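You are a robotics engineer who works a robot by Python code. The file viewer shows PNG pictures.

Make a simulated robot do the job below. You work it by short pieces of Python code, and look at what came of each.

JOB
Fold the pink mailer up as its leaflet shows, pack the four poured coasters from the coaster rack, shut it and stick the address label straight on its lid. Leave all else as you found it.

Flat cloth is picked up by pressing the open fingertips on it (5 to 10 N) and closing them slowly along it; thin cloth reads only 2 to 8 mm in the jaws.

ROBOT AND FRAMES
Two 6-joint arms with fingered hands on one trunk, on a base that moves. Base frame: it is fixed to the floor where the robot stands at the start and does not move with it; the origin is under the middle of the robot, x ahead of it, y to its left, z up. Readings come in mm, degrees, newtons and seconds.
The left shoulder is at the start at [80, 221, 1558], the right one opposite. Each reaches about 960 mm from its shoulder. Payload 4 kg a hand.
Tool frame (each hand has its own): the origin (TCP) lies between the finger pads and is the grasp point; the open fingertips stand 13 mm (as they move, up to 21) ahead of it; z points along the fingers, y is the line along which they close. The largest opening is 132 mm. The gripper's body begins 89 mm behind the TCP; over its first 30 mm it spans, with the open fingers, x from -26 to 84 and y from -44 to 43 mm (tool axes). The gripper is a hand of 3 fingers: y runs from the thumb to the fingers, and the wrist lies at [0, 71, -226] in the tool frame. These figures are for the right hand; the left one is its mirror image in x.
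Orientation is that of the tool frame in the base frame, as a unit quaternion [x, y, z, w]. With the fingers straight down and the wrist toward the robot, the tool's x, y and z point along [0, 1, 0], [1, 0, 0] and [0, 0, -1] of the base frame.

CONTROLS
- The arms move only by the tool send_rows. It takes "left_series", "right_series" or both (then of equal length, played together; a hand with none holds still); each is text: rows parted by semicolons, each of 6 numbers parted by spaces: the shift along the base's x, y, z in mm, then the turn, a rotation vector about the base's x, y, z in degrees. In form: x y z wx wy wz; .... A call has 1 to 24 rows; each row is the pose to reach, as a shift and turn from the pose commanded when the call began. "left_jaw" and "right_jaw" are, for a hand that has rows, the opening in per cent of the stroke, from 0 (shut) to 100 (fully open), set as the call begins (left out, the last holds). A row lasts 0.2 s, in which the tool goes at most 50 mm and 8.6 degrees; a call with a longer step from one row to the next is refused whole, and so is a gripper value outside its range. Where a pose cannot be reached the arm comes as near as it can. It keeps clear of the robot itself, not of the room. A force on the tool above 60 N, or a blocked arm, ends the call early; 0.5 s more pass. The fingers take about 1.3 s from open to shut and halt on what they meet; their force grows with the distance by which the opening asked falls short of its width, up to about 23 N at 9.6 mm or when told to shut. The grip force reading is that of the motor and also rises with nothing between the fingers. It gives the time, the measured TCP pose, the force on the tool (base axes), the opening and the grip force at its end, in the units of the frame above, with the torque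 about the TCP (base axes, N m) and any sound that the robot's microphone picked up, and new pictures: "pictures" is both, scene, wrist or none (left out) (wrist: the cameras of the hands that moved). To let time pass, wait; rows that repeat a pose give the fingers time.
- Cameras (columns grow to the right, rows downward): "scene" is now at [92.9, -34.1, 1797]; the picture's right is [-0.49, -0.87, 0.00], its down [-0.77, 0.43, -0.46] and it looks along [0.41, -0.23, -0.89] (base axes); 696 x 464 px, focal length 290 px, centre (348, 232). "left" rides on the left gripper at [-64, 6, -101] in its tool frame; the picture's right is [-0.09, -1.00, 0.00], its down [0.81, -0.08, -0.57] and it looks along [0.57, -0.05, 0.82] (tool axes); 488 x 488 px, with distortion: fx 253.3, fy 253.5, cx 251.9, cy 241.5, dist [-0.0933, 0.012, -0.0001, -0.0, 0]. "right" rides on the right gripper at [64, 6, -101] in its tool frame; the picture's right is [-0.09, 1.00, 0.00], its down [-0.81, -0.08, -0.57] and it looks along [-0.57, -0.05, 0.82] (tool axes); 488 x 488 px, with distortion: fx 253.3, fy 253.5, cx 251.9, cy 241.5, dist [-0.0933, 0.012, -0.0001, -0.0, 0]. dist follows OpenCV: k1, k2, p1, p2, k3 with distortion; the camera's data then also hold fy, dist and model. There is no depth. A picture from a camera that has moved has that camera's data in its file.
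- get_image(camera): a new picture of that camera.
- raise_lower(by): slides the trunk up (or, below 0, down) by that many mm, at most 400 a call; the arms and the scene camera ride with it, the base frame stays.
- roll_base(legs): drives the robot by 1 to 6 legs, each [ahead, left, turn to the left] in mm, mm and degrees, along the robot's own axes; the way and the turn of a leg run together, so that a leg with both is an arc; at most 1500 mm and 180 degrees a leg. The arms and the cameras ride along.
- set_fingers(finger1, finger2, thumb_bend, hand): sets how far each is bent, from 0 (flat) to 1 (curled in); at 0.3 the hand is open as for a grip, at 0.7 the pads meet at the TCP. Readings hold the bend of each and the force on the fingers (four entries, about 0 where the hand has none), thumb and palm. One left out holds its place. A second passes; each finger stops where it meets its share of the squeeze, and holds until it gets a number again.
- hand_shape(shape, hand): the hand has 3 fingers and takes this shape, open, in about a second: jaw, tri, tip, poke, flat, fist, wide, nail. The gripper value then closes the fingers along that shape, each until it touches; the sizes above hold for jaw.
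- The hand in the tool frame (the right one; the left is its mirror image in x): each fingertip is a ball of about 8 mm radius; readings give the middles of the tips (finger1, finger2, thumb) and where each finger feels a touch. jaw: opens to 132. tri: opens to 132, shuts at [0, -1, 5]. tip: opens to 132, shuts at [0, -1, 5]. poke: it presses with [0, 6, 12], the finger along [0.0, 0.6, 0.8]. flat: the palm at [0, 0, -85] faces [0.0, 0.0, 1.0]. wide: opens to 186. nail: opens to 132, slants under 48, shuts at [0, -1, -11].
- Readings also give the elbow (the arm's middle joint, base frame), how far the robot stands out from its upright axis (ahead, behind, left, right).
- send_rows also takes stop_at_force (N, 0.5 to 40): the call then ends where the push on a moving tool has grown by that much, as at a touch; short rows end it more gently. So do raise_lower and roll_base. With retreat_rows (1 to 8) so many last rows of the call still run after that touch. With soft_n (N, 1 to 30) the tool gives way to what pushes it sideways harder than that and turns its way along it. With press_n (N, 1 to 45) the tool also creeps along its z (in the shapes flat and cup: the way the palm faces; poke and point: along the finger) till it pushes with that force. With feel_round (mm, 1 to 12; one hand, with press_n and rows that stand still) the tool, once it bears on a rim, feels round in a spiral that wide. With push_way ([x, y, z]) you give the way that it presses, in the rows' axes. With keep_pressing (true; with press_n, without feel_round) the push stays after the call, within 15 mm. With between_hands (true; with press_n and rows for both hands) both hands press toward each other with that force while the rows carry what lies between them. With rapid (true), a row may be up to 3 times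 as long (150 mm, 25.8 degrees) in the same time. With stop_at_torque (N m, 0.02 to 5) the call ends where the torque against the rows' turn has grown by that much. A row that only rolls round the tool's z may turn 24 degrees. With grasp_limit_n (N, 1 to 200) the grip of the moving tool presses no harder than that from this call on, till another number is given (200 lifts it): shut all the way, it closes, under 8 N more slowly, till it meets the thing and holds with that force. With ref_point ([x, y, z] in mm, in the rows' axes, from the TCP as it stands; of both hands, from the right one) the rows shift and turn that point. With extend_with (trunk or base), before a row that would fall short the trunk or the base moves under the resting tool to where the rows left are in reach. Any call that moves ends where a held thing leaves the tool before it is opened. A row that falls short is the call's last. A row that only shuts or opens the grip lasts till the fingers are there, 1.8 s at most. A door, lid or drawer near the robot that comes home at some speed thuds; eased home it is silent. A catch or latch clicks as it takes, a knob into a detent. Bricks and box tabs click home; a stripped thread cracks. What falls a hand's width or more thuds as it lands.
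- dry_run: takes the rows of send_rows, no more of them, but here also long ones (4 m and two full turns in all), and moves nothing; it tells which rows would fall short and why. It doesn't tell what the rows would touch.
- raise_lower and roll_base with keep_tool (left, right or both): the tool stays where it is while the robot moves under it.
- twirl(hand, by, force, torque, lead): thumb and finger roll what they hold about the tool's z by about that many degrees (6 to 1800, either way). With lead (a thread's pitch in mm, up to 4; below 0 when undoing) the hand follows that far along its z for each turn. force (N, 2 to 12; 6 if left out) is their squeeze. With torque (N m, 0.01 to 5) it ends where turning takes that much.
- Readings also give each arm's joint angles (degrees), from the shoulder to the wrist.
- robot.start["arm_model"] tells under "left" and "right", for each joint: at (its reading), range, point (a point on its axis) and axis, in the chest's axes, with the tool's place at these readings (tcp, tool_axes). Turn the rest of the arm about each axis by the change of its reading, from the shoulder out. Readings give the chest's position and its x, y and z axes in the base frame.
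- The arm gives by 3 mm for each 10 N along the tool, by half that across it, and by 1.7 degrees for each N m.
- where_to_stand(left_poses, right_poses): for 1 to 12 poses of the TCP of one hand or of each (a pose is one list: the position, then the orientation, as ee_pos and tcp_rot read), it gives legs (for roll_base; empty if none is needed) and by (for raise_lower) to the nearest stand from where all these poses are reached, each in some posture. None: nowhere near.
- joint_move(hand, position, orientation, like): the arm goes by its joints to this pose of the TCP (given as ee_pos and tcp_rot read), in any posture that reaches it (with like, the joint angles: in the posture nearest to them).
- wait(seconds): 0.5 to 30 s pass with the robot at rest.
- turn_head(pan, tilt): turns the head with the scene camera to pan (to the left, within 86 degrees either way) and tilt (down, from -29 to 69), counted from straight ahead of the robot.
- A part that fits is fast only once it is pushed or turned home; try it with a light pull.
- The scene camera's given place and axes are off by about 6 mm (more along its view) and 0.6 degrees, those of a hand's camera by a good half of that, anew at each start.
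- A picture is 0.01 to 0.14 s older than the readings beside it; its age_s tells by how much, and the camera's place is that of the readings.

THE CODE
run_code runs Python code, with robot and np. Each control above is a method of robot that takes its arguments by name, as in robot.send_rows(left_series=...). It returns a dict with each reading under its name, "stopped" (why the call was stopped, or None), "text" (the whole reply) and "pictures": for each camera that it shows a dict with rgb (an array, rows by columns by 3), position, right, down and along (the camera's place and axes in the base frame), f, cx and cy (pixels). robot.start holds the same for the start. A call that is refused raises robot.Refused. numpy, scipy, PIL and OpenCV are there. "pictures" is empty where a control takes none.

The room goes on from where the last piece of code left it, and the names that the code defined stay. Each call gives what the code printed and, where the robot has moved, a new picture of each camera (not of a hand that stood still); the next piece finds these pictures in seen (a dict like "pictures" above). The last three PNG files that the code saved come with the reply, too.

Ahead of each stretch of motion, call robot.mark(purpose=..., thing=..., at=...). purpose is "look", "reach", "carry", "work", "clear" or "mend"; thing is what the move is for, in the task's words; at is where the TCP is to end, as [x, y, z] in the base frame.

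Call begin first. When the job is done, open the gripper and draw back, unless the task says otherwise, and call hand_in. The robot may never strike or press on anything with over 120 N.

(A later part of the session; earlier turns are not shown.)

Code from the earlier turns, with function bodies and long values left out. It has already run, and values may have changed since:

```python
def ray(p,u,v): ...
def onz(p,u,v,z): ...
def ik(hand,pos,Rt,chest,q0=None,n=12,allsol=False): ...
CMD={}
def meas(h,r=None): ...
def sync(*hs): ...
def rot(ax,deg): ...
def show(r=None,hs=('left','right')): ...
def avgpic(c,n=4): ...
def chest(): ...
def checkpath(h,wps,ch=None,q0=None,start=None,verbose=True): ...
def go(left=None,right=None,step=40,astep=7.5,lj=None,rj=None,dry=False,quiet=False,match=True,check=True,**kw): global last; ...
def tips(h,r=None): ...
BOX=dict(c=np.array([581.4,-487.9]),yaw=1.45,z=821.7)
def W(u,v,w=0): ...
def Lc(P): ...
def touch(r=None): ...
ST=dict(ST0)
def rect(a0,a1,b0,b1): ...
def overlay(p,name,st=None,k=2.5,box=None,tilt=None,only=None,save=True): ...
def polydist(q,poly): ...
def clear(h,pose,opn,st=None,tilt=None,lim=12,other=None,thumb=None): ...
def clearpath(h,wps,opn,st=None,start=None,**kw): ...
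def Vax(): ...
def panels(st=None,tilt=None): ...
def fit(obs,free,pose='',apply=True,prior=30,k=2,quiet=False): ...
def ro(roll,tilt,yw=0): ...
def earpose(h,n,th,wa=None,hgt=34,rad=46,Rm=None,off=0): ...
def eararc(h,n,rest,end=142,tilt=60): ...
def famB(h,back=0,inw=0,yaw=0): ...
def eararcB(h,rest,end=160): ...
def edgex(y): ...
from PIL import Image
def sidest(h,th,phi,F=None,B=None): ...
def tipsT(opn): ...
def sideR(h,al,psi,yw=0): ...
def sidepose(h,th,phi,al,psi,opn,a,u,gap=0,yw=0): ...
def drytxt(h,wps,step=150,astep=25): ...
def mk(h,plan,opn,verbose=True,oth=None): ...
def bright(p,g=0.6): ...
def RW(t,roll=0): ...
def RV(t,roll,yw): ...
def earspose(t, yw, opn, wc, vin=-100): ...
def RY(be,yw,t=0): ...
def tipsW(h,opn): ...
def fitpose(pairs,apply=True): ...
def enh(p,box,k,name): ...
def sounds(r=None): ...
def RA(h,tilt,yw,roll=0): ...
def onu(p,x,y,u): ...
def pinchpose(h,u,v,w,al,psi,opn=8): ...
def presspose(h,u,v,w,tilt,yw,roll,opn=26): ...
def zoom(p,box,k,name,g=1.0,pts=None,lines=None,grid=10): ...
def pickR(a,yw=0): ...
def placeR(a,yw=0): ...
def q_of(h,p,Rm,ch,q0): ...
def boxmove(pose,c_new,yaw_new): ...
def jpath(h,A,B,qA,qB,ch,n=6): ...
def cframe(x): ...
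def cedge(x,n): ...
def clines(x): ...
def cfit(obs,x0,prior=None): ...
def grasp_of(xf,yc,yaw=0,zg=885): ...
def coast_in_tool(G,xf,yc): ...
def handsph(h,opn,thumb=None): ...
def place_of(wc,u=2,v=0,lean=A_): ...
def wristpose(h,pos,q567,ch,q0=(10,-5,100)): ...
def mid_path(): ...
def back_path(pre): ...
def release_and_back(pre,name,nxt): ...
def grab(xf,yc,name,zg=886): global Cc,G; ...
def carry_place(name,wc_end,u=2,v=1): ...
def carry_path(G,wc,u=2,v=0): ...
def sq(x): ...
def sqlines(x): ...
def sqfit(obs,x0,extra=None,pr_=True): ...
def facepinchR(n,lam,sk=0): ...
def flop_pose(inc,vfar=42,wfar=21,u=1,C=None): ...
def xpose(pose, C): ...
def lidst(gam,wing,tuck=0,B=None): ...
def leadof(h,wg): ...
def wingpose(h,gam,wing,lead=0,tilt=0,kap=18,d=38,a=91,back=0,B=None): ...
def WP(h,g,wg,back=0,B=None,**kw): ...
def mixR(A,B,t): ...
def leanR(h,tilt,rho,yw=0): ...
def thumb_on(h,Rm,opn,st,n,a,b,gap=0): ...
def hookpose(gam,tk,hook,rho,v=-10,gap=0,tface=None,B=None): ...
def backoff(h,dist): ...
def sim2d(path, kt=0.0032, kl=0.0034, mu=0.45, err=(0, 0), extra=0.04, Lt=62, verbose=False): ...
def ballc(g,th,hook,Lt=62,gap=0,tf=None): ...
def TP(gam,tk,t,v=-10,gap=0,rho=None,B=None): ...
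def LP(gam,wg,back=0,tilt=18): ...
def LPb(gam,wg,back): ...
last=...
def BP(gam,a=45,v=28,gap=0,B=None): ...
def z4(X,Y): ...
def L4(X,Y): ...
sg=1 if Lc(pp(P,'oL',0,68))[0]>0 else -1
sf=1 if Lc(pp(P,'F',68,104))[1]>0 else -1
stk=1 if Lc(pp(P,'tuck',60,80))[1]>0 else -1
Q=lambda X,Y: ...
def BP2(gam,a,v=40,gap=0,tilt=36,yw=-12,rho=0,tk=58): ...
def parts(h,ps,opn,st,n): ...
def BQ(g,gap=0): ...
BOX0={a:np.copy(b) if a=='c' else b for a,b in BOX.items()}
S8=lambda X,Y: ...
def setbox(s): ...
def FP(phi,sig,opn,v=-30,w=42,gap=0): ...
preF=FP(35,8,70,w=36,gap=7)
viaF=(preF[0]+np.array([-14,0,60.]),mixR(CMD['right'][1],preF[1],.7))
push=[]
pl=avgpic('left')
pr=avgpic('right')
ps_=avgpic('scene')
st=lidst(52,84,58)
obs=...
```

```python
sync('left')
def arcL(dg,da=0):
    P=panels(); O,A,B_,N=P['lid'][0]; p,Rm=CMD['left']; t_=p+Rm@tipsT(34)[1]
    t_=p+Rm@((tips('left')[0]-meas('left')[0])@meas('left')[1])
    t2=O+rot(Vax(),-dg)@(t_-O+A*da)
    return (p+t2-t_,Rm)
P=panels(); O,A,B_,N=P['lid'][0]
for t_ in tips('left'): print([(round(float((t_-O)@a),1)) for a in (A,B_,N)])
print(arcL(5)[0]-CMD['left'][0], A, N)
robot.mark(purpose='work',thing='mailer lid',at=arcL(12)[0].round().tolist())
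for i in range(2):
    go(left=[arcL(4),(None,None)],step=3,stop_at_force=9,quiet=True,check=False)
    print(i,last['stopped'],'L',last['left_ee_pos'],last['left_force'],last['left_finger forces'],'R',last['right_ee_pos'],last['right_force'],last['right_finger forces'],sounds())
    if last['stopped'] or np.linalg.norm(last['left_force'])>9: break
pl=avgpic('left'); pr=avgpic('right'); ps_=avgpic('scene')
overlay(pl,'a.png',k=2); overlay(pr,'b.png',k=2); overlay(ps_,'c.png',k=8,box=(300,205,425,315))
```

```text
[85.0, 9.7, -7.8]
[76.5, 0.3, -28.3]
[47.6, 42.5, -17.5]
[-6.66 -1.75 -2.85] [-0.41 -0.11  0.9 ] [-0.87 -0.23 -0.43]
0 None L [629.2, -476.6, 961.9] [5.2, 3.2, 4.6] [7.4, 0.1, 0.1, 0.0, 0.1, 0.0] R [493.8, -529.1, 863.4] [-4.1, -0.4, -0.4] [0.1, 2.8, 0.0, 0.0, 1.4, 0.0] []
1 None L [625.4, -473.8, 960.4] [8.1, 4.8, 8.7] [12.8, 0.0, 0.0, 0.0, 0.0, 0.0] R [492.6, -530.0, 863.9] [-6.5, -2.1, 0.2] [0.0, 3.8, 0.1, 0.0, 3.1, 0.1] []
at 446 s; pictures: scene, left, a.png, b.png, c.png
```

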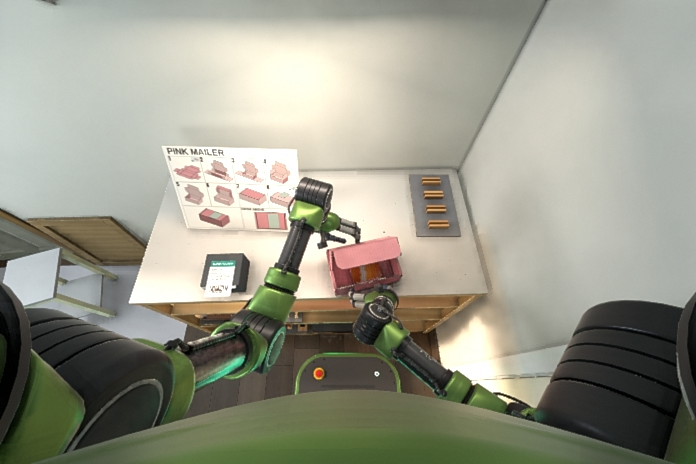

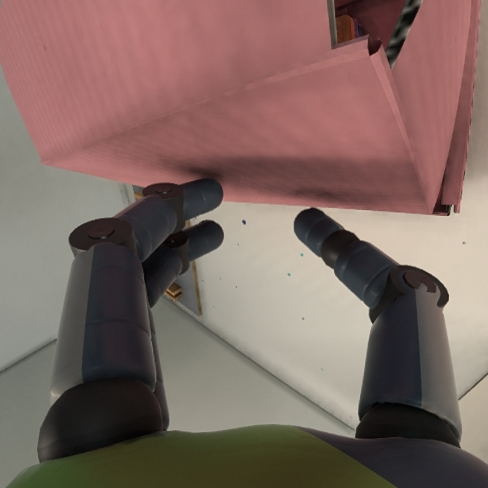

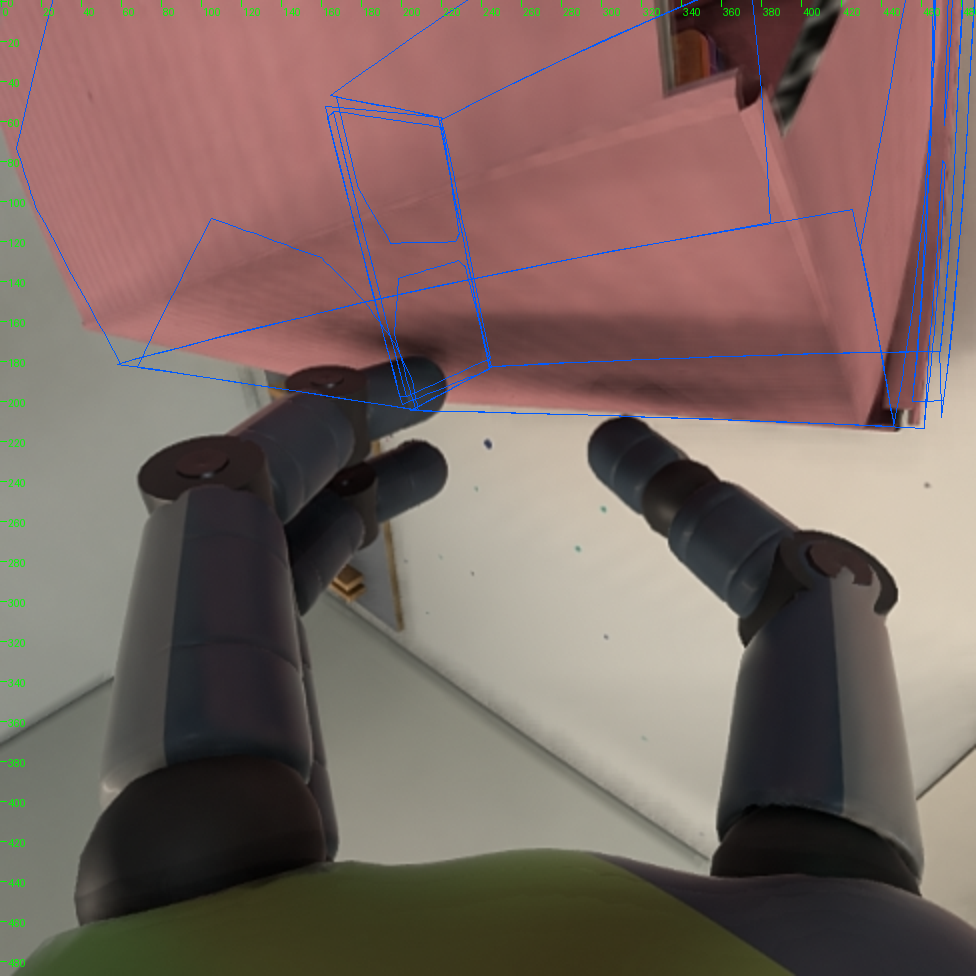

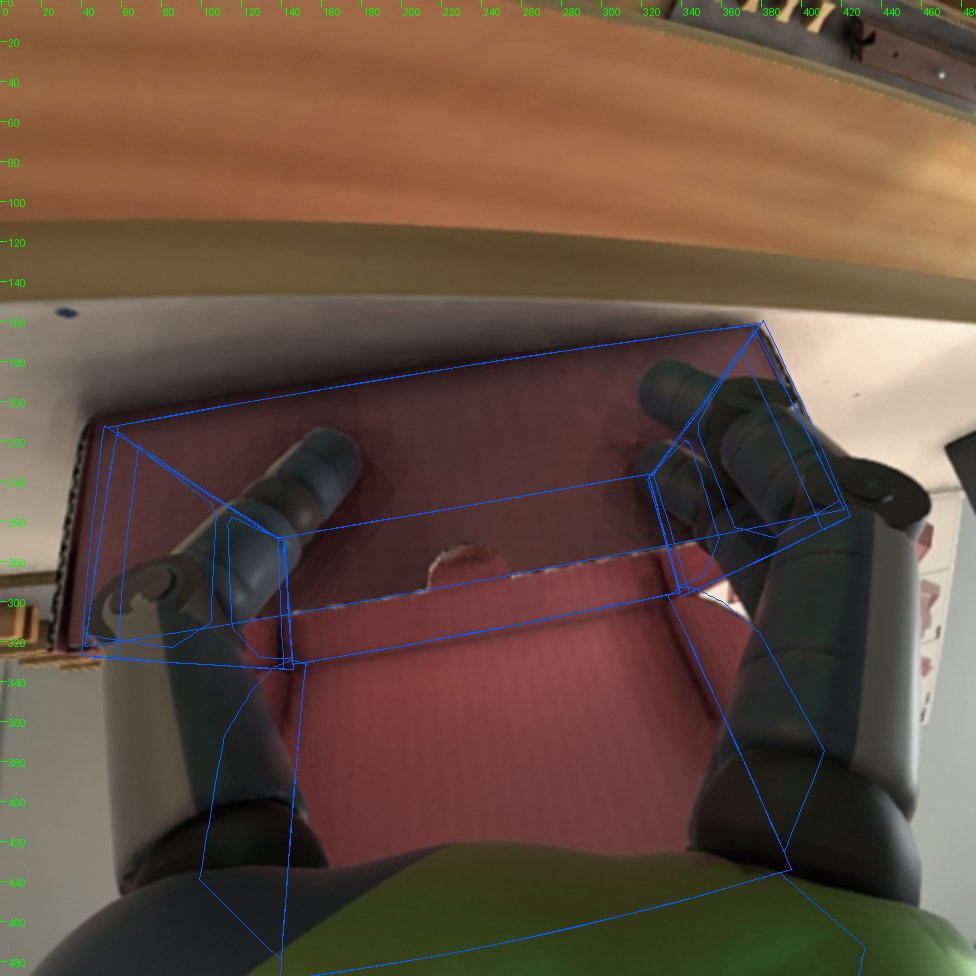

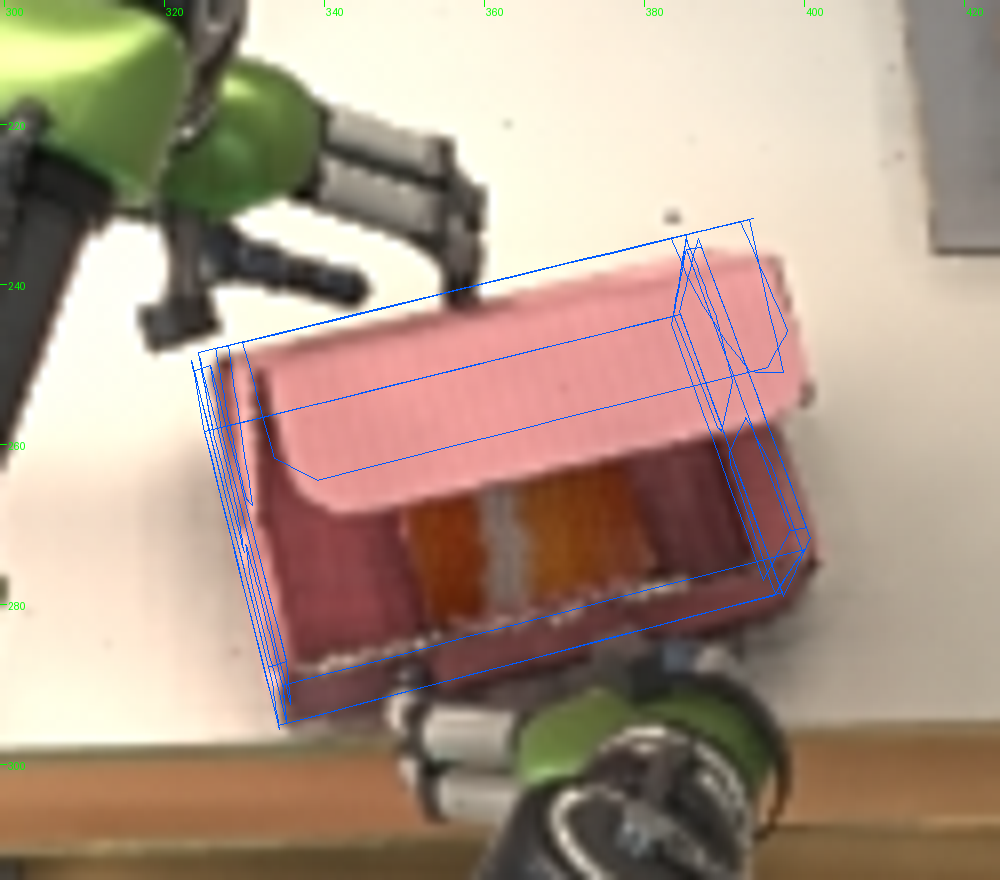

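```python
zoom(pl,(360,0,488,230),5,'a.png',g=.8,grid=20); 
def stretchzoom(p,box,k,name):
    a=p['rgb'][box[1]:box[3],box[0]:box[2]].astype(float); lo,hi=np.percentile(a,1),np.percentile(a,90)
    im=Image.fromarray((255*np.clip((a-lo)/(hi-lo),0,1)).astype(np.uint8)).resize((a.shape[1]*k,a.shape[0]*k),Image.BICUBIC); im.save(name)
stretchzoom(pr,(310,265,400,375),9,'b.png'); stretchzoom(pr,(100,295,180,385),10,'c.png')
print(Lc(pl['position']),Lc(pr['position']))
```

```text
[ 17.   101.22 225.39] [-200.43    1.81   91.77]
at 446 s; pictures: a.png, b.png, c.png
```

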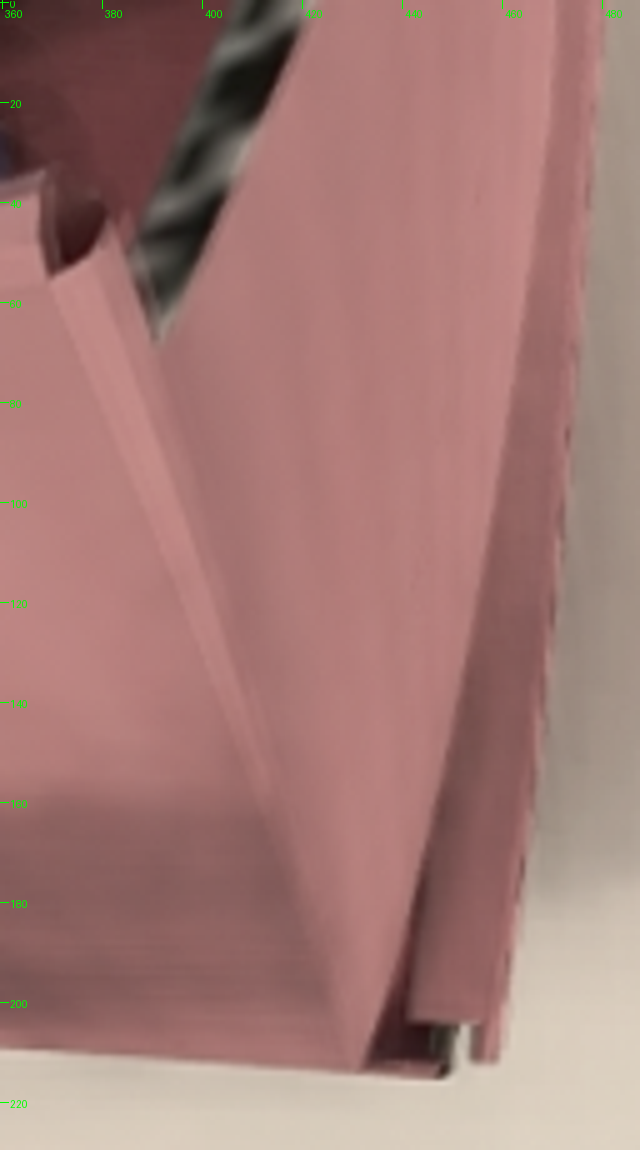

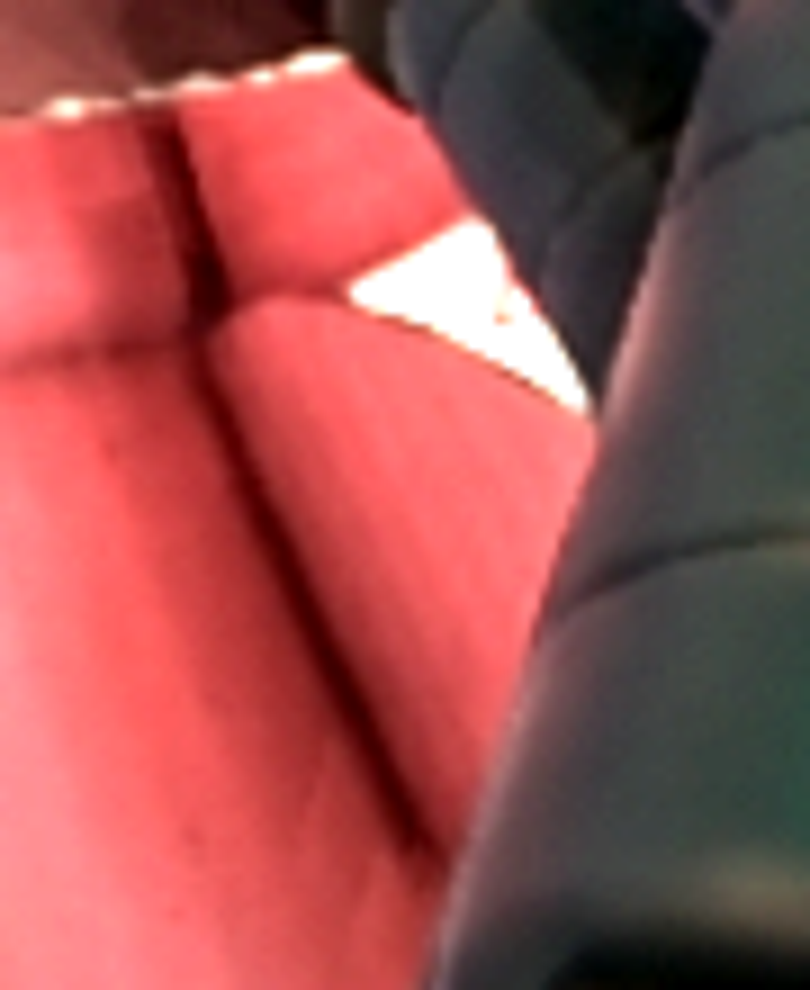

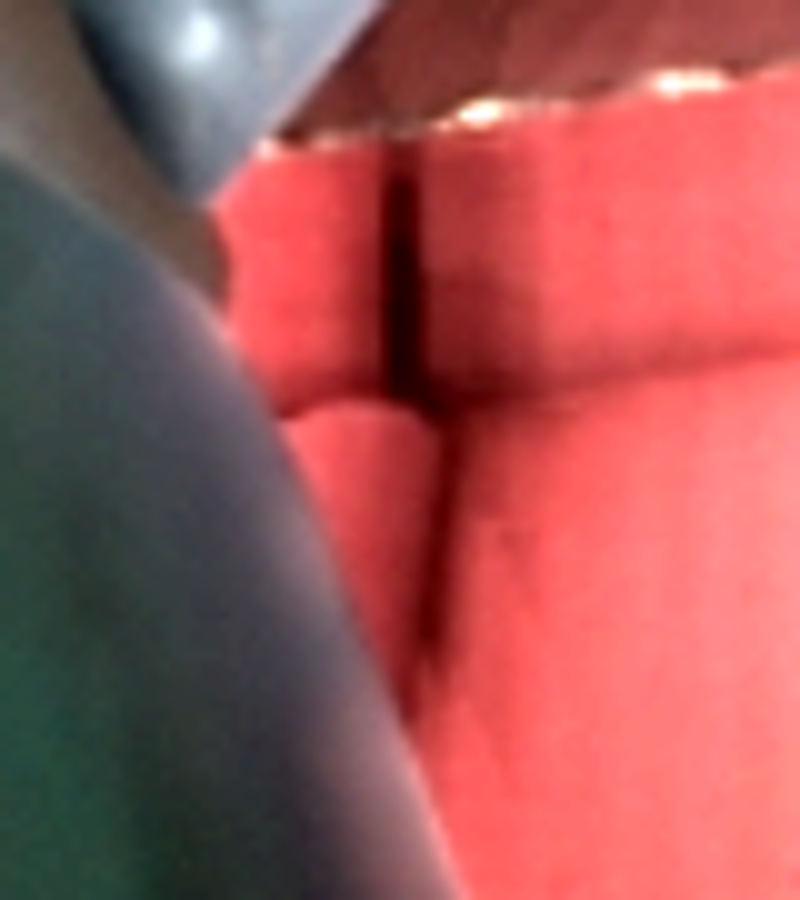

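```python
print('gam, box refit under load')
obs=[(pr,'F',0,104*sf,758,326),(pr,'F',0,-104*sf,94,420),(pr,'F',68,13*sf,508,576),(pr,'F',68,-13*sf,428,590),
 (ps_,'tuck',0,92*stk,*S8(262,368)),(ps_,'tuck',0,-92*stk,*S8(775,258)),
 (pl,'tuck',0,-92*stk,84,322),(pl,'tuck',0,92*stk,736,72),(pl,'oL',69.5,68*sg,912,424),(pr,'lid',0,97*stk,664,606),(pr,'lid',0,-97*stk,290,674)]
fit(obs,['B','lid','F'],'x y yaw',apply=True); print(ST['lid']+ST['B']-90)
for nm,(u,v),w in [('lid corner',(432,213),70),('strip inner rear',(441,203),73),('strip outer rear',(459.5,212),71),('back wall end',(449,215),68),('outer wall row0',(479.5,0),71),('outer row100',(472,100),71),('wing edge row 180',(442,180),72),('wing edge row100',(458.5,100),74),('wing edge row20',(469.5,20),85),('wing edge row0',(470,0),88)]:
    print(nm,Lc(onz(pl,u,v,822.5+w)).round(1))
P=panels(); O,A,B_,N=P['lid'][0]
def onplane(p,u,v,O,N): o,d=ray(p,u,v); return o+d*((O-o)@N)/(d@N)
for nm,(u,v),c in [('lid outer corner',(370,55),-3),('fold mid',(378,50),-2),('fold mid2',(410,160),-2),('wing root outer',(391,68),3),('tuck end',(367,34),0)]:
    X=onplane(pl,u,v,O+c*N,N); print(nm,[(round(float((X-O)@a),1)) for a in (A,B_,N)])
```

```text
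gam, box refit under load
{'B': 91.7, 'lid': 25.0, 'F': 90.6} {'c': [578.6, -519.4], 'yaw': 13.1, 'z': 822.5, 'pitch': 0, 'roll': 0, 'dz': 0} res [ 3.85  6.33  9.23  1.38  0.71  1.84 10.74  1.95  5.71  5.76  5.35]
26.767653007481712
lid corner [70.9 94.4 70. ]
strip inner rear [64.  98.2 73. ]
strip outer rear [ 68.9 107.   71. ]
back wall end [ 72.  102.5  68. ]
outer wall row0 [-21.9 106.6  71. ]
outer row100 [ 16.  106.7  71. ]
wing edge row 180 [52.2 97.5 72. ]
wing edge row100 [ 15.4 101.5  74. ]
wing edge row20 [-12.8 103.7  85. ]
wing edge row0 [-18.6 103.5  88. ]
lid outer corner [128.9, 92.8, -3.0]
fold mid [128.1, 93.6, -2.0]
fold mid2 [78.6, 91.5, -2.0]
wing root outer [116.2, 92.5, 3.0]
tuck end [129.3, 92.3, -0.0]
at 446 s; pictures: none, as the robot has not moved
```

```python
if '_panels0' not in globals(): _panels0=panels
def panels(st=None,tilt=None):
    P=dict(_panels0(st,tilt)); V=Vax()
    for n,s in (('wL',1),('wR',-1)):
        fr,poly=P[n]; P[n]=((fr[0]-s*5.3*V,)+tuple(fr[1:]),poly)
    P['lid']=(P['lid'][0],rect(0,129,-93,93))
    return P
BOXJ={a:np.copy(b) if a=='c' else b for a,b in BOX.items()}
BOXT=dict(BOX0); BOXT['c']=np.array([608.,-518.5]); BOXT['yaw']=3.0
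def usebox(b): BOX.update({a:np.copy(x) if a=='c' else x for a,x in b.items()})
usebox(BOXT); ST.update(F=85,B=87.5)
def lidpt(g,a,v,d):
    O,A,B_,N=panels(lidst(g,90,58))['lid'][0]; return O+a*A+v*Vax()+d*N
def inlid(g,X):
    O,A,B_,N=panels(lidst(g,90,58))['lid'][0]; return np.array([(X-O)@A,(X-O)@Vax(),(X-O)@N])
def strad(h,g,x,opn,vt=99,a=82,d=35):
    s=1 if h=='left' else -1
    Rm=rot(Vax(),x[2])@RA(h,x[0],x[1],0)
    return (lidpt(g,a,s*vt,d)-Rm@tipsT(opn)[2],Rm)
qL=np.array(last['left_joint angles'],float)
from scipy.optimize import minimize
def alld(h,ps,opn,st):
    A,nm=handsph(h,opn);X=ps[0]+A[:,:3]@ps[1].T;nm=np.array(nm);out={}
    for n,((O,A_,B_,N),poly) in panels(st).items():
        if n in('lid','tuck','wL','wR','oL','oR','sL','sR'):
            v=X-O+1.5*N; out[n]=np.hypot(polydist(np.stack([v@A_,v@B_],1),poly),v@N)-1.5-A[:,3]
    return out,nm
sol={}
for opn in (45,60):
  x0=np.array([40,15,5.])
  for g in (22,32,42,52):
    st=lidst(g,95,58)
    def cost(x):
        ps=strad('left',g,x,opn); f=inlid(g,ps[0]+ps[1]@tipsT(opn)[1])
        D,nm=alld('left',ps,opn,st); c=(f[2]+12.5)**2+max(0,f[0]-112)**2+max(0,f[1]-70)**2
        for n,dd in D.items():
            m=~np.isin(nm,['thT','f1T'] if n in('lid','wL') else [])
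            lim=np.where(np.isin(nm,['th2','f12']),3,8)
            c+=np.sum(np.maximum(0,lim-dd)[m]**2)*.3
        return c+.002*((x[0]-42)**2+(x[1]-12)**2+x[2]**2)
    r=minimize(cost,x0,method='Nelder-Mead',options=dict(xatol=.3,fatol=.05,initial_simplex=np.vstack([x0,x0+np.eye(3)*8]))); x0=r.x; sol[opn,g]=r.x
    ps=strad('left',g,r.x,opn); e,q=ik('left',ps[0],ps[1],chest(),q0=qL)
    print(opn,g,r.x.round(),round(r.fun,1),'f1',inlid(g,ps[0]+ps[1]@tipsT(opn)[1]).round(),'ik',round(e,1),q.round(),parts('left',ps,opn,st,'lid'),parts('left',ps,opn,st,'wL'),parts('left',ps,opn,st,'tuck'))
usebox(BOXJ)
```

```text
45 22 [49. 45. 24.] 3.4 f1 [100.  62. -12.] ik 15.1 [ -12.    6.    0.   98.   13. -115.  -24.] {'f1T': 0.4, 'f12': 3.9, 'f2T': 12.2, 'f11': 12.5, 'f22': 15.8} {'thT': -2.1, 'th2': 3.0, 'f2T': 17.8, 'th1': 18.7, 'f22': 20.2} {'f11': 13.3, 'f12': 14.6, 'f1T': 21.9, 'f10': 23.4, 'f21': 27.0}
45 32 [56. 35. 23.] 2.5 f1 [103.  63. -12.] ik 0.0 [  -9.    4.    0.   99.   17. -112.  -36.] {'f1T': 0.4, 'f12': 4.6, 'f2T': 11.7, 'f11': 15.4, 'f22': 15.9} {'thT': -2.1, 'th2': 3.8, 'f2T': 18.3, 'f22': 20.6, 'f11': 21.0} {'f12': 15.4, 'f11': 16.2, 'f1T': 19.3, 'f10': 26.4, 'f21': 31.8}
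45 42 [57. 27. 19.] 1.6 f1 [103.  64. -12.] ik 0.0 [  -7.    1.    0.   98.   18. -106.  -47.] {'f1T': 0.4, 'f12': 5.1, 'f2T': 10.9, 'f22': 15.6, 'f11': 18.0} {'thT': -2.2, 'th2': 4.2, 'f2T': 19.1, 'f12': 21.0, 'f22': 21.3} {'f12': 16.9, 'f1T': 18.8, 'f11': 19.4, 'f10': 30.0, 'f21': 36.1}
45 52 [57. 22. 13.] 1.0 f1 [102.  63. -12.] ik 0.0 [  -7.   -1.    0.   98.   17. -100.  -54.] {'f1T': 0.4, 'f12': 5.7, 'f2T': 9.7, 'f22': 15.0, 'f11': 20.5} {'thT': -2.2, 'th2': 4.5, 'f2T': 20.0, 'f12': 21.8, 'f22': 22.1} {'f12': 18.9, 'f1T': 20.0, 'f11': 22.8, 'f10': 33.5, 'f21': 40.4}
60 22 [44. 32. 15.] 1.3 f1 [112.  45. -12.] ik 9.5 [ -13.    7.    0.   98.    8. -115.  -38.] {'f1T': 0.5, 'f12': 3.4, 'f11': 12.5, 'f2T': 16.6, 'f22': 19.5} {'thT': -2.2, 'th2': 3.3, 'th1': 19.9, 'f11': 34.0, 'f21': 34.3} {'f12': 7.9, 'f1T': 11.2, 'f11': 12.6, 'f21': 27.1, 'f22': 27.6}
60 32 [45. 27. 12.] 0.7 f1 [112.  45. -12.] ik 0.0 [ -13.    5.    0.  100.    8. -112.  -44.] {'f1T': 0.5, 'f12': 4.1, 'f11': 14.6, 'f2T': 15.9, 'f22': 19.5} {'thT': -2.2, 'th2': 3.6, 'th1': 21.3, 'f11': 33.9, 'f2T': 36.1} {'f12': 9.5, 'f1T': 11.5, 'f11': 15.0, 'f10': 29.7, 'f22': 30.2}
60 42 [47. 21.  8.] 0.3 f1 [112.  45. -12.] ik 0.0 [ -13.    1.    0.  102.    8. -106.  -51.] {'f1T': 0.5, 'f12': 4.7, 'f2T': 15.0, 'f11': 16.9, 'f22': 19.2} {'thT': -2.2, 'th2': 3.9, 'th1': 22.5, 'f11': 34.1, 'f10': 36.8} {'f12': 10.1, 'f1T': 11.2, 'f11': 17.4, 'f10': 31.3, 'f22': 32.2}
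60 52 [47. 16.  4.] 0.1 f1 [111.  45. -12.] ik 0.0 [ -13.   -1.    0.  102.    7. -100.  -57.] {'f1T': 0.5, 'f12': 5.4, 'f2T': 13.5, 'f22': 18.4, 'f11': 19.5} {'thT': -2.2, 'th2': 4.0, 'th1': 23.0, 'f11': 35.5, 'f12': 38.0} {'f12': 11.8, 'f1T': 12.2, 'f11': 20.1, 'f10': 33.9, 'f22': 34.5}
at 446 s; pictures: none, as the robot has not moved
```

```python
usebox(BOXT); ST.update(F=85,B=87.5)
OP=52; qR=np.array(last['right_joint angles'],float); SOL={}
def optstrad(h,g,x0,gap):
    st=lidst(g,95,58); s=1 if h=='left' else -1; fi=1 if h=='left' else 0; wn='wL' if h=='left' else 'wR'
    def cost(x):
        ps=strad(h,g,x,OP); f=inlid(g,ps[0]+ps[1]@tipsT(OP)[fi])
        D,nm=alld(h,ps,OP,st); c=(f[2]+11+gap)**2+max(0,f[0]-110)**2+max(0,s*f[1]-70)**2
        for n,dd in D.items():
            m=~np.isin(nm,['thT','f1T'] if n in('lid',wn) else [])
            lim=np.where(np.isin(nm,['th2','f12']),3,8)
            c+=np.sum(np.maximum(0,lim-dd)[m]**2)*.3
        e,q=ik(h,ps[0],ps[1],chest(),q0=qL if h=='left' else qR)
        return c+e+max(0,abs(q[5])-111)**2*.5+.002*((x[0]-50)**2+(x[1]-15)**2+(x[2]-5)**2)
    r=minimize(cost,x0,method='Nelder-Mead',options=dict(xatol=.5,fatol=.1,maxfev=120,initial_simplex=np.vstack([x0,x0+np.eye(3)*6])))
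    ps=strad(h,g,r.x,OP); e,q=ik(h,ps[0],ps[1],chest(),q0=qL if h=='left' else qR)
    print(h,g,r.x.round(),round(r.fun,1),'f1',inlid(g,ps[0]+ps[1]@tipsT(OP)[fi]).round(),'ik',round(e,1),q.round(),parts(h,ps,OP,st,'lid'),parts(h,ps,OP,st,'tuck'),'wrist',(ps[0]+ps[1]@[0,71,-226]).round())
    return r.x
for h,gap in (('left',2.5),('right',4)):
    x0=np.array([55,35,18.])
    for g in (22,37,54):
        x0=optstrad(h,g,x0,gap); SOL[h,g]=x0
usebox(BOXJ)
```

```text
left 22 [47. 46. 11.] 2.1 f1 [110.  57. -13.] ik 0.0 [ -16.    2.    0.  105.    7. -111.  -23.] {'f1T': 1.4, 'f12': 3.4, 'f11': 9.7, 'f2T': 15.5, 'f22': 17.5} {'f12': 7.4, 'f11': 9.7, 'f1T': 13.2, 'f21': 21.4, 'f22': 23.4} wrist [ 582. -354. 1197.]
left 37 [54. 25. 17.] 0.5 f1 [110.  57. -13.] ik 0.0 [  -8.    3.    0.   98.   16. -109.  -48.] {'f1T': 1.4, 'f12': 5.7, 'f2T': 14.3, 'f11': 17.1, 'f22': 18.5} {'f12': 12.2, 'f1T': 13.5, 'f11': 17.7, 'f10': 29.5, 'f21': 33.3} wrist [ 603. -306. 1161.]
left 54 [55. 16.  6.] 2.3 f1 [110.  57. -13.] ik 0.0 [ -8.  -3.   0. 100.  14. -96. -60.] {'f1T': 1.5, 'f12': 6.4, 'f2T': 12.9, 'f22': 17.8, 'f11': 20.4} {'f12': 13.5, 'f1T': 13.6, 'f11': 21.2, 'f10': 33.4, 'f22': 35.9} wrist [ 568. -300. 1132.]
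right 22 [47. 50.  9.] 2.6 f1 [110. -59. -15.] ik 0.0 [  -2.    0.    0.  107.    5. -111.  -39.] {'f1T': 3.0, 'f12': 4.7, 'f11': 10.0, 'f2T': 16.2, 'f22': 18.0} {'f12': 8.2, 'f11': 9.9, 'f1T': 14.1, 'f21': 20.7, 'f22': 22.8} wrist [ 586. -680. 1197.]
right 37 [55. 29. 16.] 0.7 f1 [109. -59. -15.] ik 0.0 [   5.    3.    0.   97.   13. -111.  -64.] {'f1T': 3.0, 'f12': 6.9, 'f2T': 15.7, 'f11': 17.2, 'f22': 19.6} {'f12': 13.5, 'f1T': 15.0, 'f11': 17.8, 'f10': 29.0, 'f21': 32.8} wrist [ 611. -730. 1162.]
right 54 [56. 17.  7.] 2.3 f1 [110. -59. -15.] ik 0.0 [   8.    1.    0.   95.   15. -101.  -81.] {'f1T': 3.0, 'f12': 7.9, 'f2T': 14.0, 'f22': 18.9, 'f11': 21.5} {'f1T': 14.6, 'f12': 14.7, 'f11': 22.3, 'f10': 34.3, 'f22': 36.9} wrist [ 591. -746. 1129.]
at 446 s; pictures: none, as the robot has not moved
```

```python
def SP(h,g,vt=99,back=0,d=35):
    x=np.array([np.interp(g,[22,37,54],[SOL[h,k][i] for k in (22,37,54)]) for i in range(3)])
    return strad(h,g,x,OP,vt=vt,d=d-back)
usebox(BOXJ); stJ=lidst(23,81,58,B=87.5)
Nl=panels(stJ)['lid'][0][3]
l_a=(CMD['left'][0]-Nl*24,CMD['left'][1],8)
usebox(BOXT); l_w=SP('left',22,vt=142,back=12); usebox(BOXJ)
clearpath('left',[l_w],45,stJ,start=l_a[:2]); checkpath('left',[l_a[:2],l_w])
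push=[]
for s in (.1,.4,.7,1):
    BOX['c']=BOXJ['c']*(1-s)+BOXT['c']*s; BOX['yaw']=BOXJ['yaw']*(1-s)+BOXT['yaw']*s; ST['F']=87
    push.append(FP(35,8,70,w=36)); print(s,push[-1][0].round(1),clear('left',l_w,OP,stJ,lim=20))
print(CMD['right'][0])
usebox(BOXJ)
robot.mark(purpose='mend',thing='mailer lid whose wing rides on the side wall',at=l_w[0].round().tolist())
go(left=[l_a,l_w],lj=40,step=25,quiet=True)
show()
robot.mark(purpose='mend',thing='mailer that slid toward the bench edge',at=push[-1][0].round().tolist())
go(right=push,step=8)
usebox(BOXT); ST.update(stJ); ST['F']=85
pl=avgpic('left'); pr=avgpic('right'); ps_=avgpic('scene')
overlay(pl,'a.png',k=2); overlay(pr,'b.png',k=2); overlay(ps_,'c.png',k=8,box=(300,205,425,315))
```

```text
left clear {} of 12
left worst 0.0 end q [  -9.    2.    0.  106.    6. -113.  -30.] min [ -18.    2.    0.   89.   -2. -113.  -78.] max [  -9.   13.    0.  106.    6. -103.  -30.]
0.1 [ 493.9 -525.8  867.1] {}
0.4 [ 502.5 -520.8  867.1] {}
0.7 [ 511.4 -515.9  867.1] {}
1 [ 520.5 -511.   867.1] {'lid': (18, 'f1T'), 'wL': (19, 'f1T')}
[ 497.1 -528.3  863.4]
left pos [ 638.3 -388.2  985.8] z [0.41, -0.49, -0.77] y [0.64, -0.45, 0.62] F [0.1, -0.9, 0.2] open 52.2 grip 0.1 ff [0.1, 0.1, 0.0, 0.0, 0.0, 0.0] q [-8.0, 2.0, 0.0, 107.0, 6.0, -113.0, -30.0]
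right pos [ 496.3 -528.9  863.6] z [0.5, 0.29, -0.82] y [-0.33, 0.93, 0.13] F [-1.2, 0.0, -0.2] open 70.6 grip 0.0 ff [0.0, 0.0, 0.0, 0.0, 0.6, 0.1] q [-48.0, -23.0, 0.0, 104.0, -46.0, -78.0, -38.0]
t 448.6 stopped None ["left joints allow a turn about the tool's z of: [130.0, -10.0]", 'stops so far: 2, the hardest at 67 N']
right pos [ 519.5 -510.6  867. ] z [0.54, 0.21, -0.81] y [-0.18, 0.97, 0.13] F [-1.5, 0.1, 0.5] open 70.8 grip 0.0 ff [0.0, 1.1, 0.1, 0.0, 0.1, 0.1] q [-50.0, -16.0, 0.0, 100.0, -45.0, -86.0, -32.0]
t 450.6 stopped None ["right joints allow a turn about the tool's z of: [230.0, -110.0]", 'stops so far: 2, the hardest at 67 N']
at 451 s; pictures: scene, right, left, a.png, b.png, c.png
```

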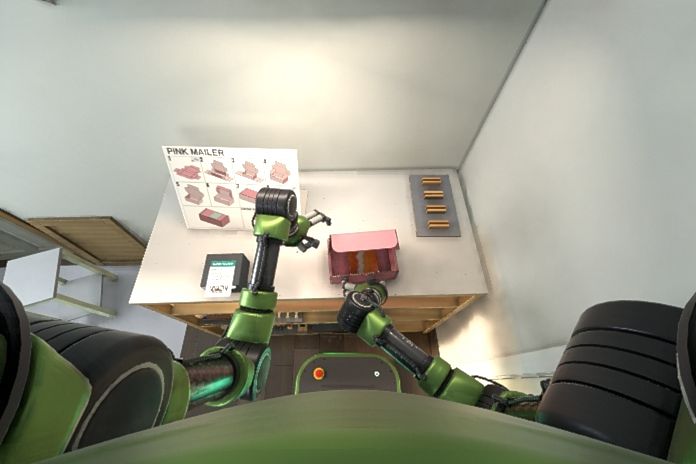

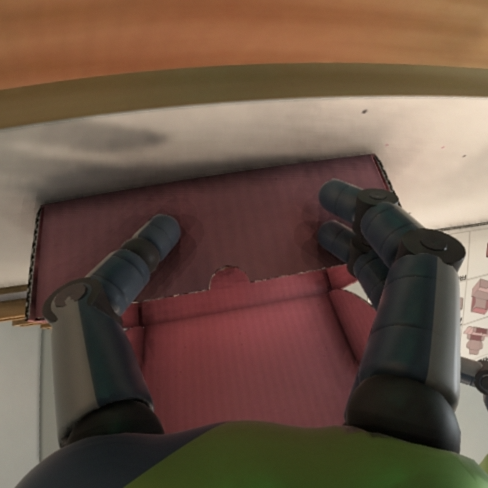

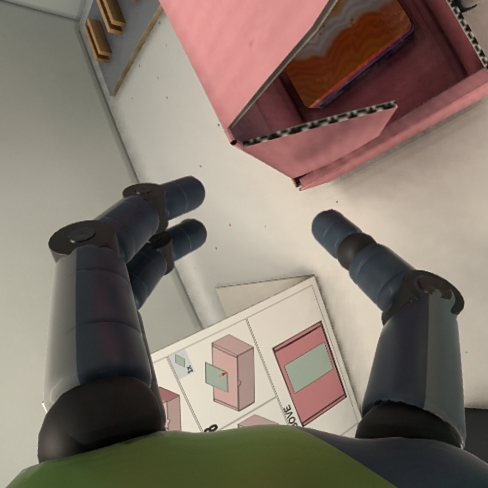

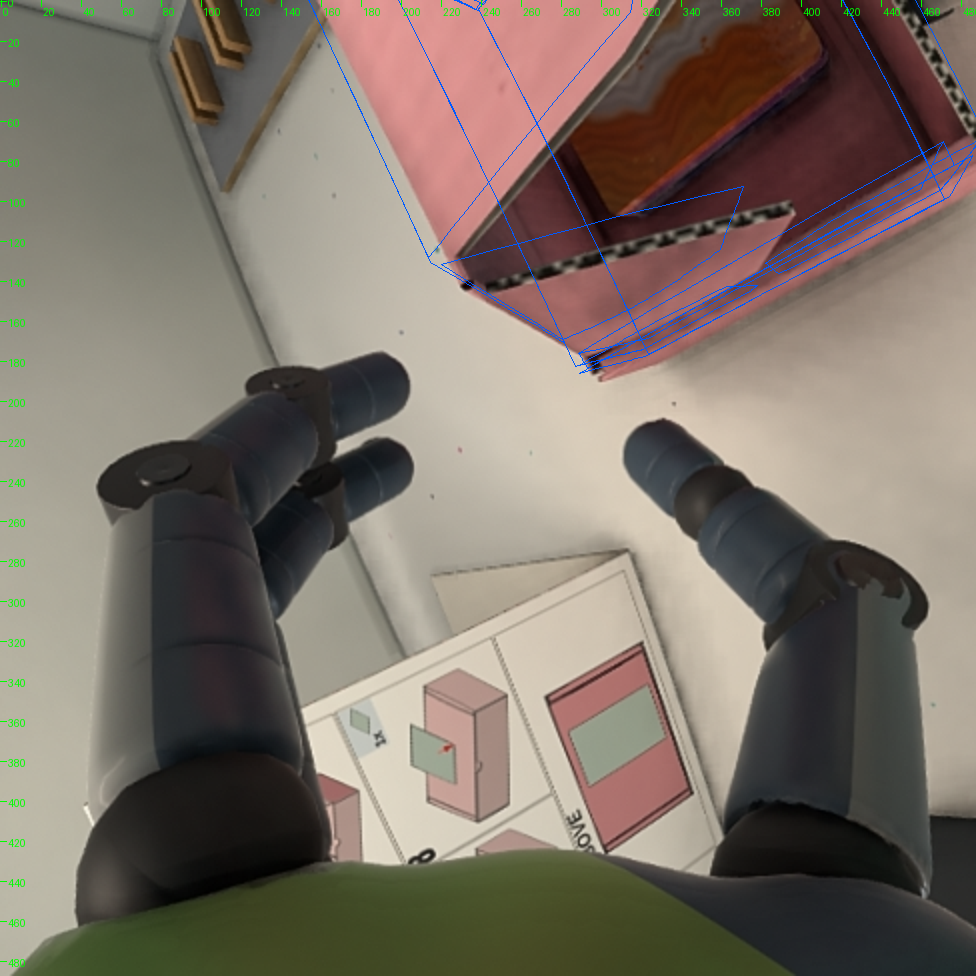

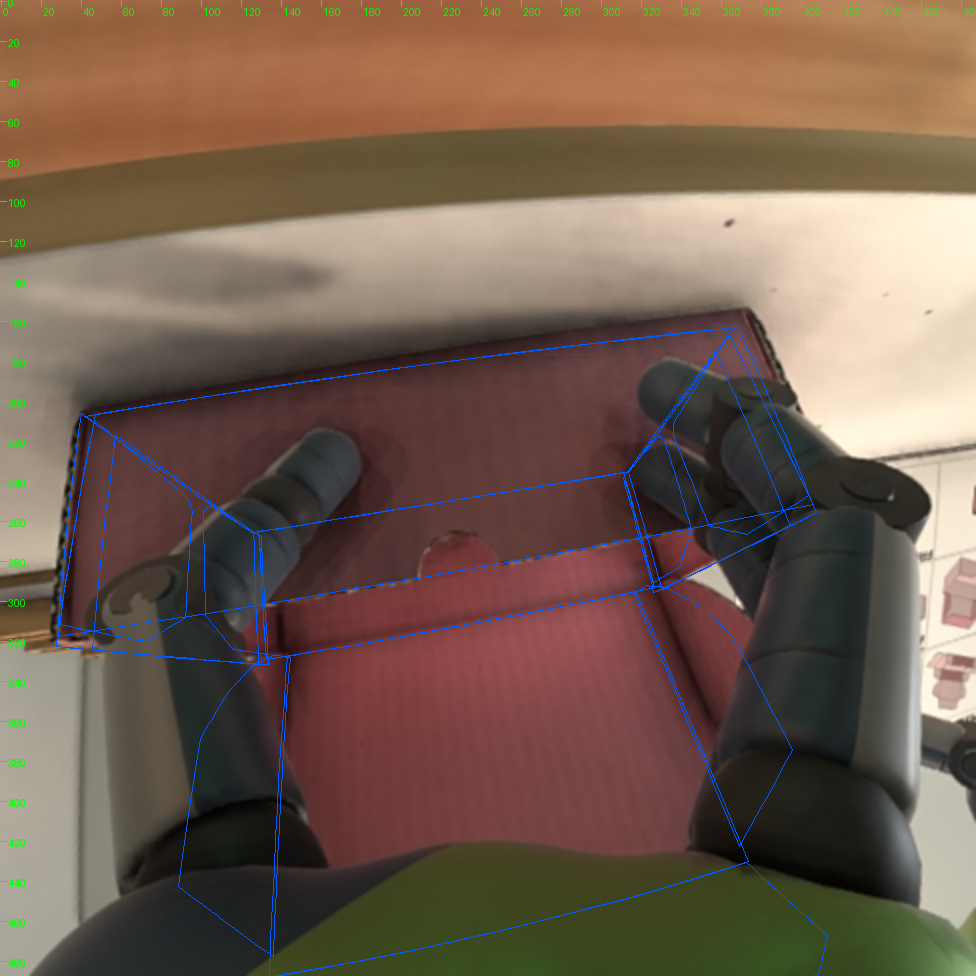

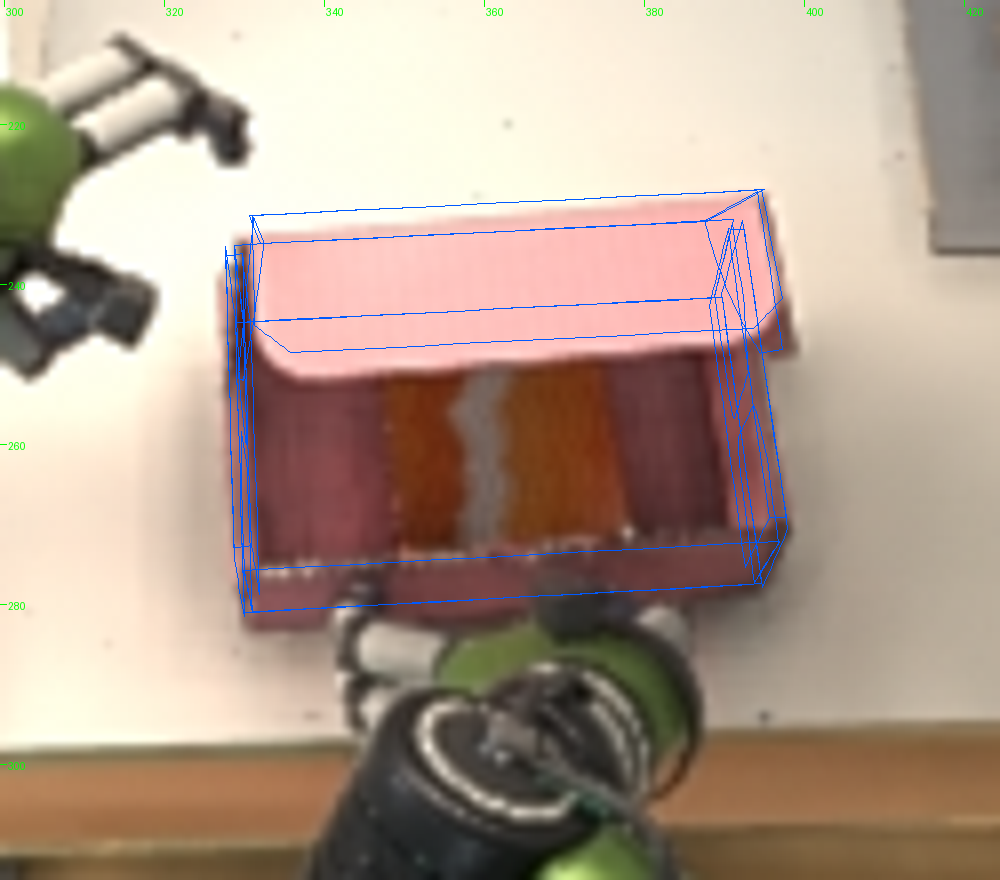

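```python
pl_leaf=avgpic('left',8)
obs=[(pr,'F',0,104*sf,744,314),(pr,'F',0,-104*sf,88,410),(pr,'F',68,13*sf,498,568),(pr,'F',68,-13*sf,419,581),(pr,'F',68,-104*sf,62,636),
 (ps_,'tuck',0,92*stk,*S8(255,232)),(ps_,'tuck',0,-92*stk,*S8(758,197)),
 (pl,'tuck',0,92*stk,466,272),(pl,'oL',69.5,68*sg,600,378),(pl,'wL',58,103,792,204),(pl,'wL',58,58,758,268),(pl,'F',68,104*sf,972,140),
 (pr,'lid',0,92*stk,655,598),(pr,'lid',0,-92*stk,286,662)]
fit(obs,['B','lid','F','wL'],'x y yaw',apply=True); print(ST['lid']+ST['B']-90)
overlay(pl,'a.png',k=3,box=(150,0,488,220)); overlay(ps_,'c.png',k=8,box=(300,205,425,315))
r_w=SP('right',22,vt=142,back=12)
v1=(CMD['right'][0]+W(-22,-25,25)-W(0,0,0),CMD['right'][1])
v2=(W(-82,-135,120),mixR(CMD['right'][1],r_w[1],.55))
v3=(W(-15,-160,158),mixR(CMD['right'][1],r_w[1],.9))
wr=[v1,v2,v3,r_w]; print(Lc(CMD['right'][0]),Lc(r_w[0]))
clearpath('right',wr,60,lim=15); checkpath('right',wr); print(drytxt('right',wr))
```

```text
{'B': 86.7, 'lid': 26.3, 'F': 93.9, 'wL': 74.4} {'c': [601.7, -516.4], 'yaw': 4.3, 'z': 822.5, 'pitch': 0, 'roll': 0, 'dz': 0} res [ 2.33  1.49  6.98  1.89  9.17  1.31  0.44 12.63  2.7   1.1   1.84  3.04  6.9   6.01]
23.016060321130027
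[-80.62  11.5   44.56] [  38.08 -128.65  160.6 ]
right clear {'F': (4, 'f2T', 0), 'wR': (12, 'f1T', 31), 'lid': (12, 'f1T', 31), 'tuck': (15, 'f12', 31)} of 35
right worst 0.0 end q [   4.    2.    0.  105.    4. -112.  -47.] min [ -49.  -24.    0.  104.  -45. -112.  -61.] max [  9.   2.   0. 121.   4. -85. -33.]
every row is in reach
at 451 s; pictures: scene, a.png, c.png
```

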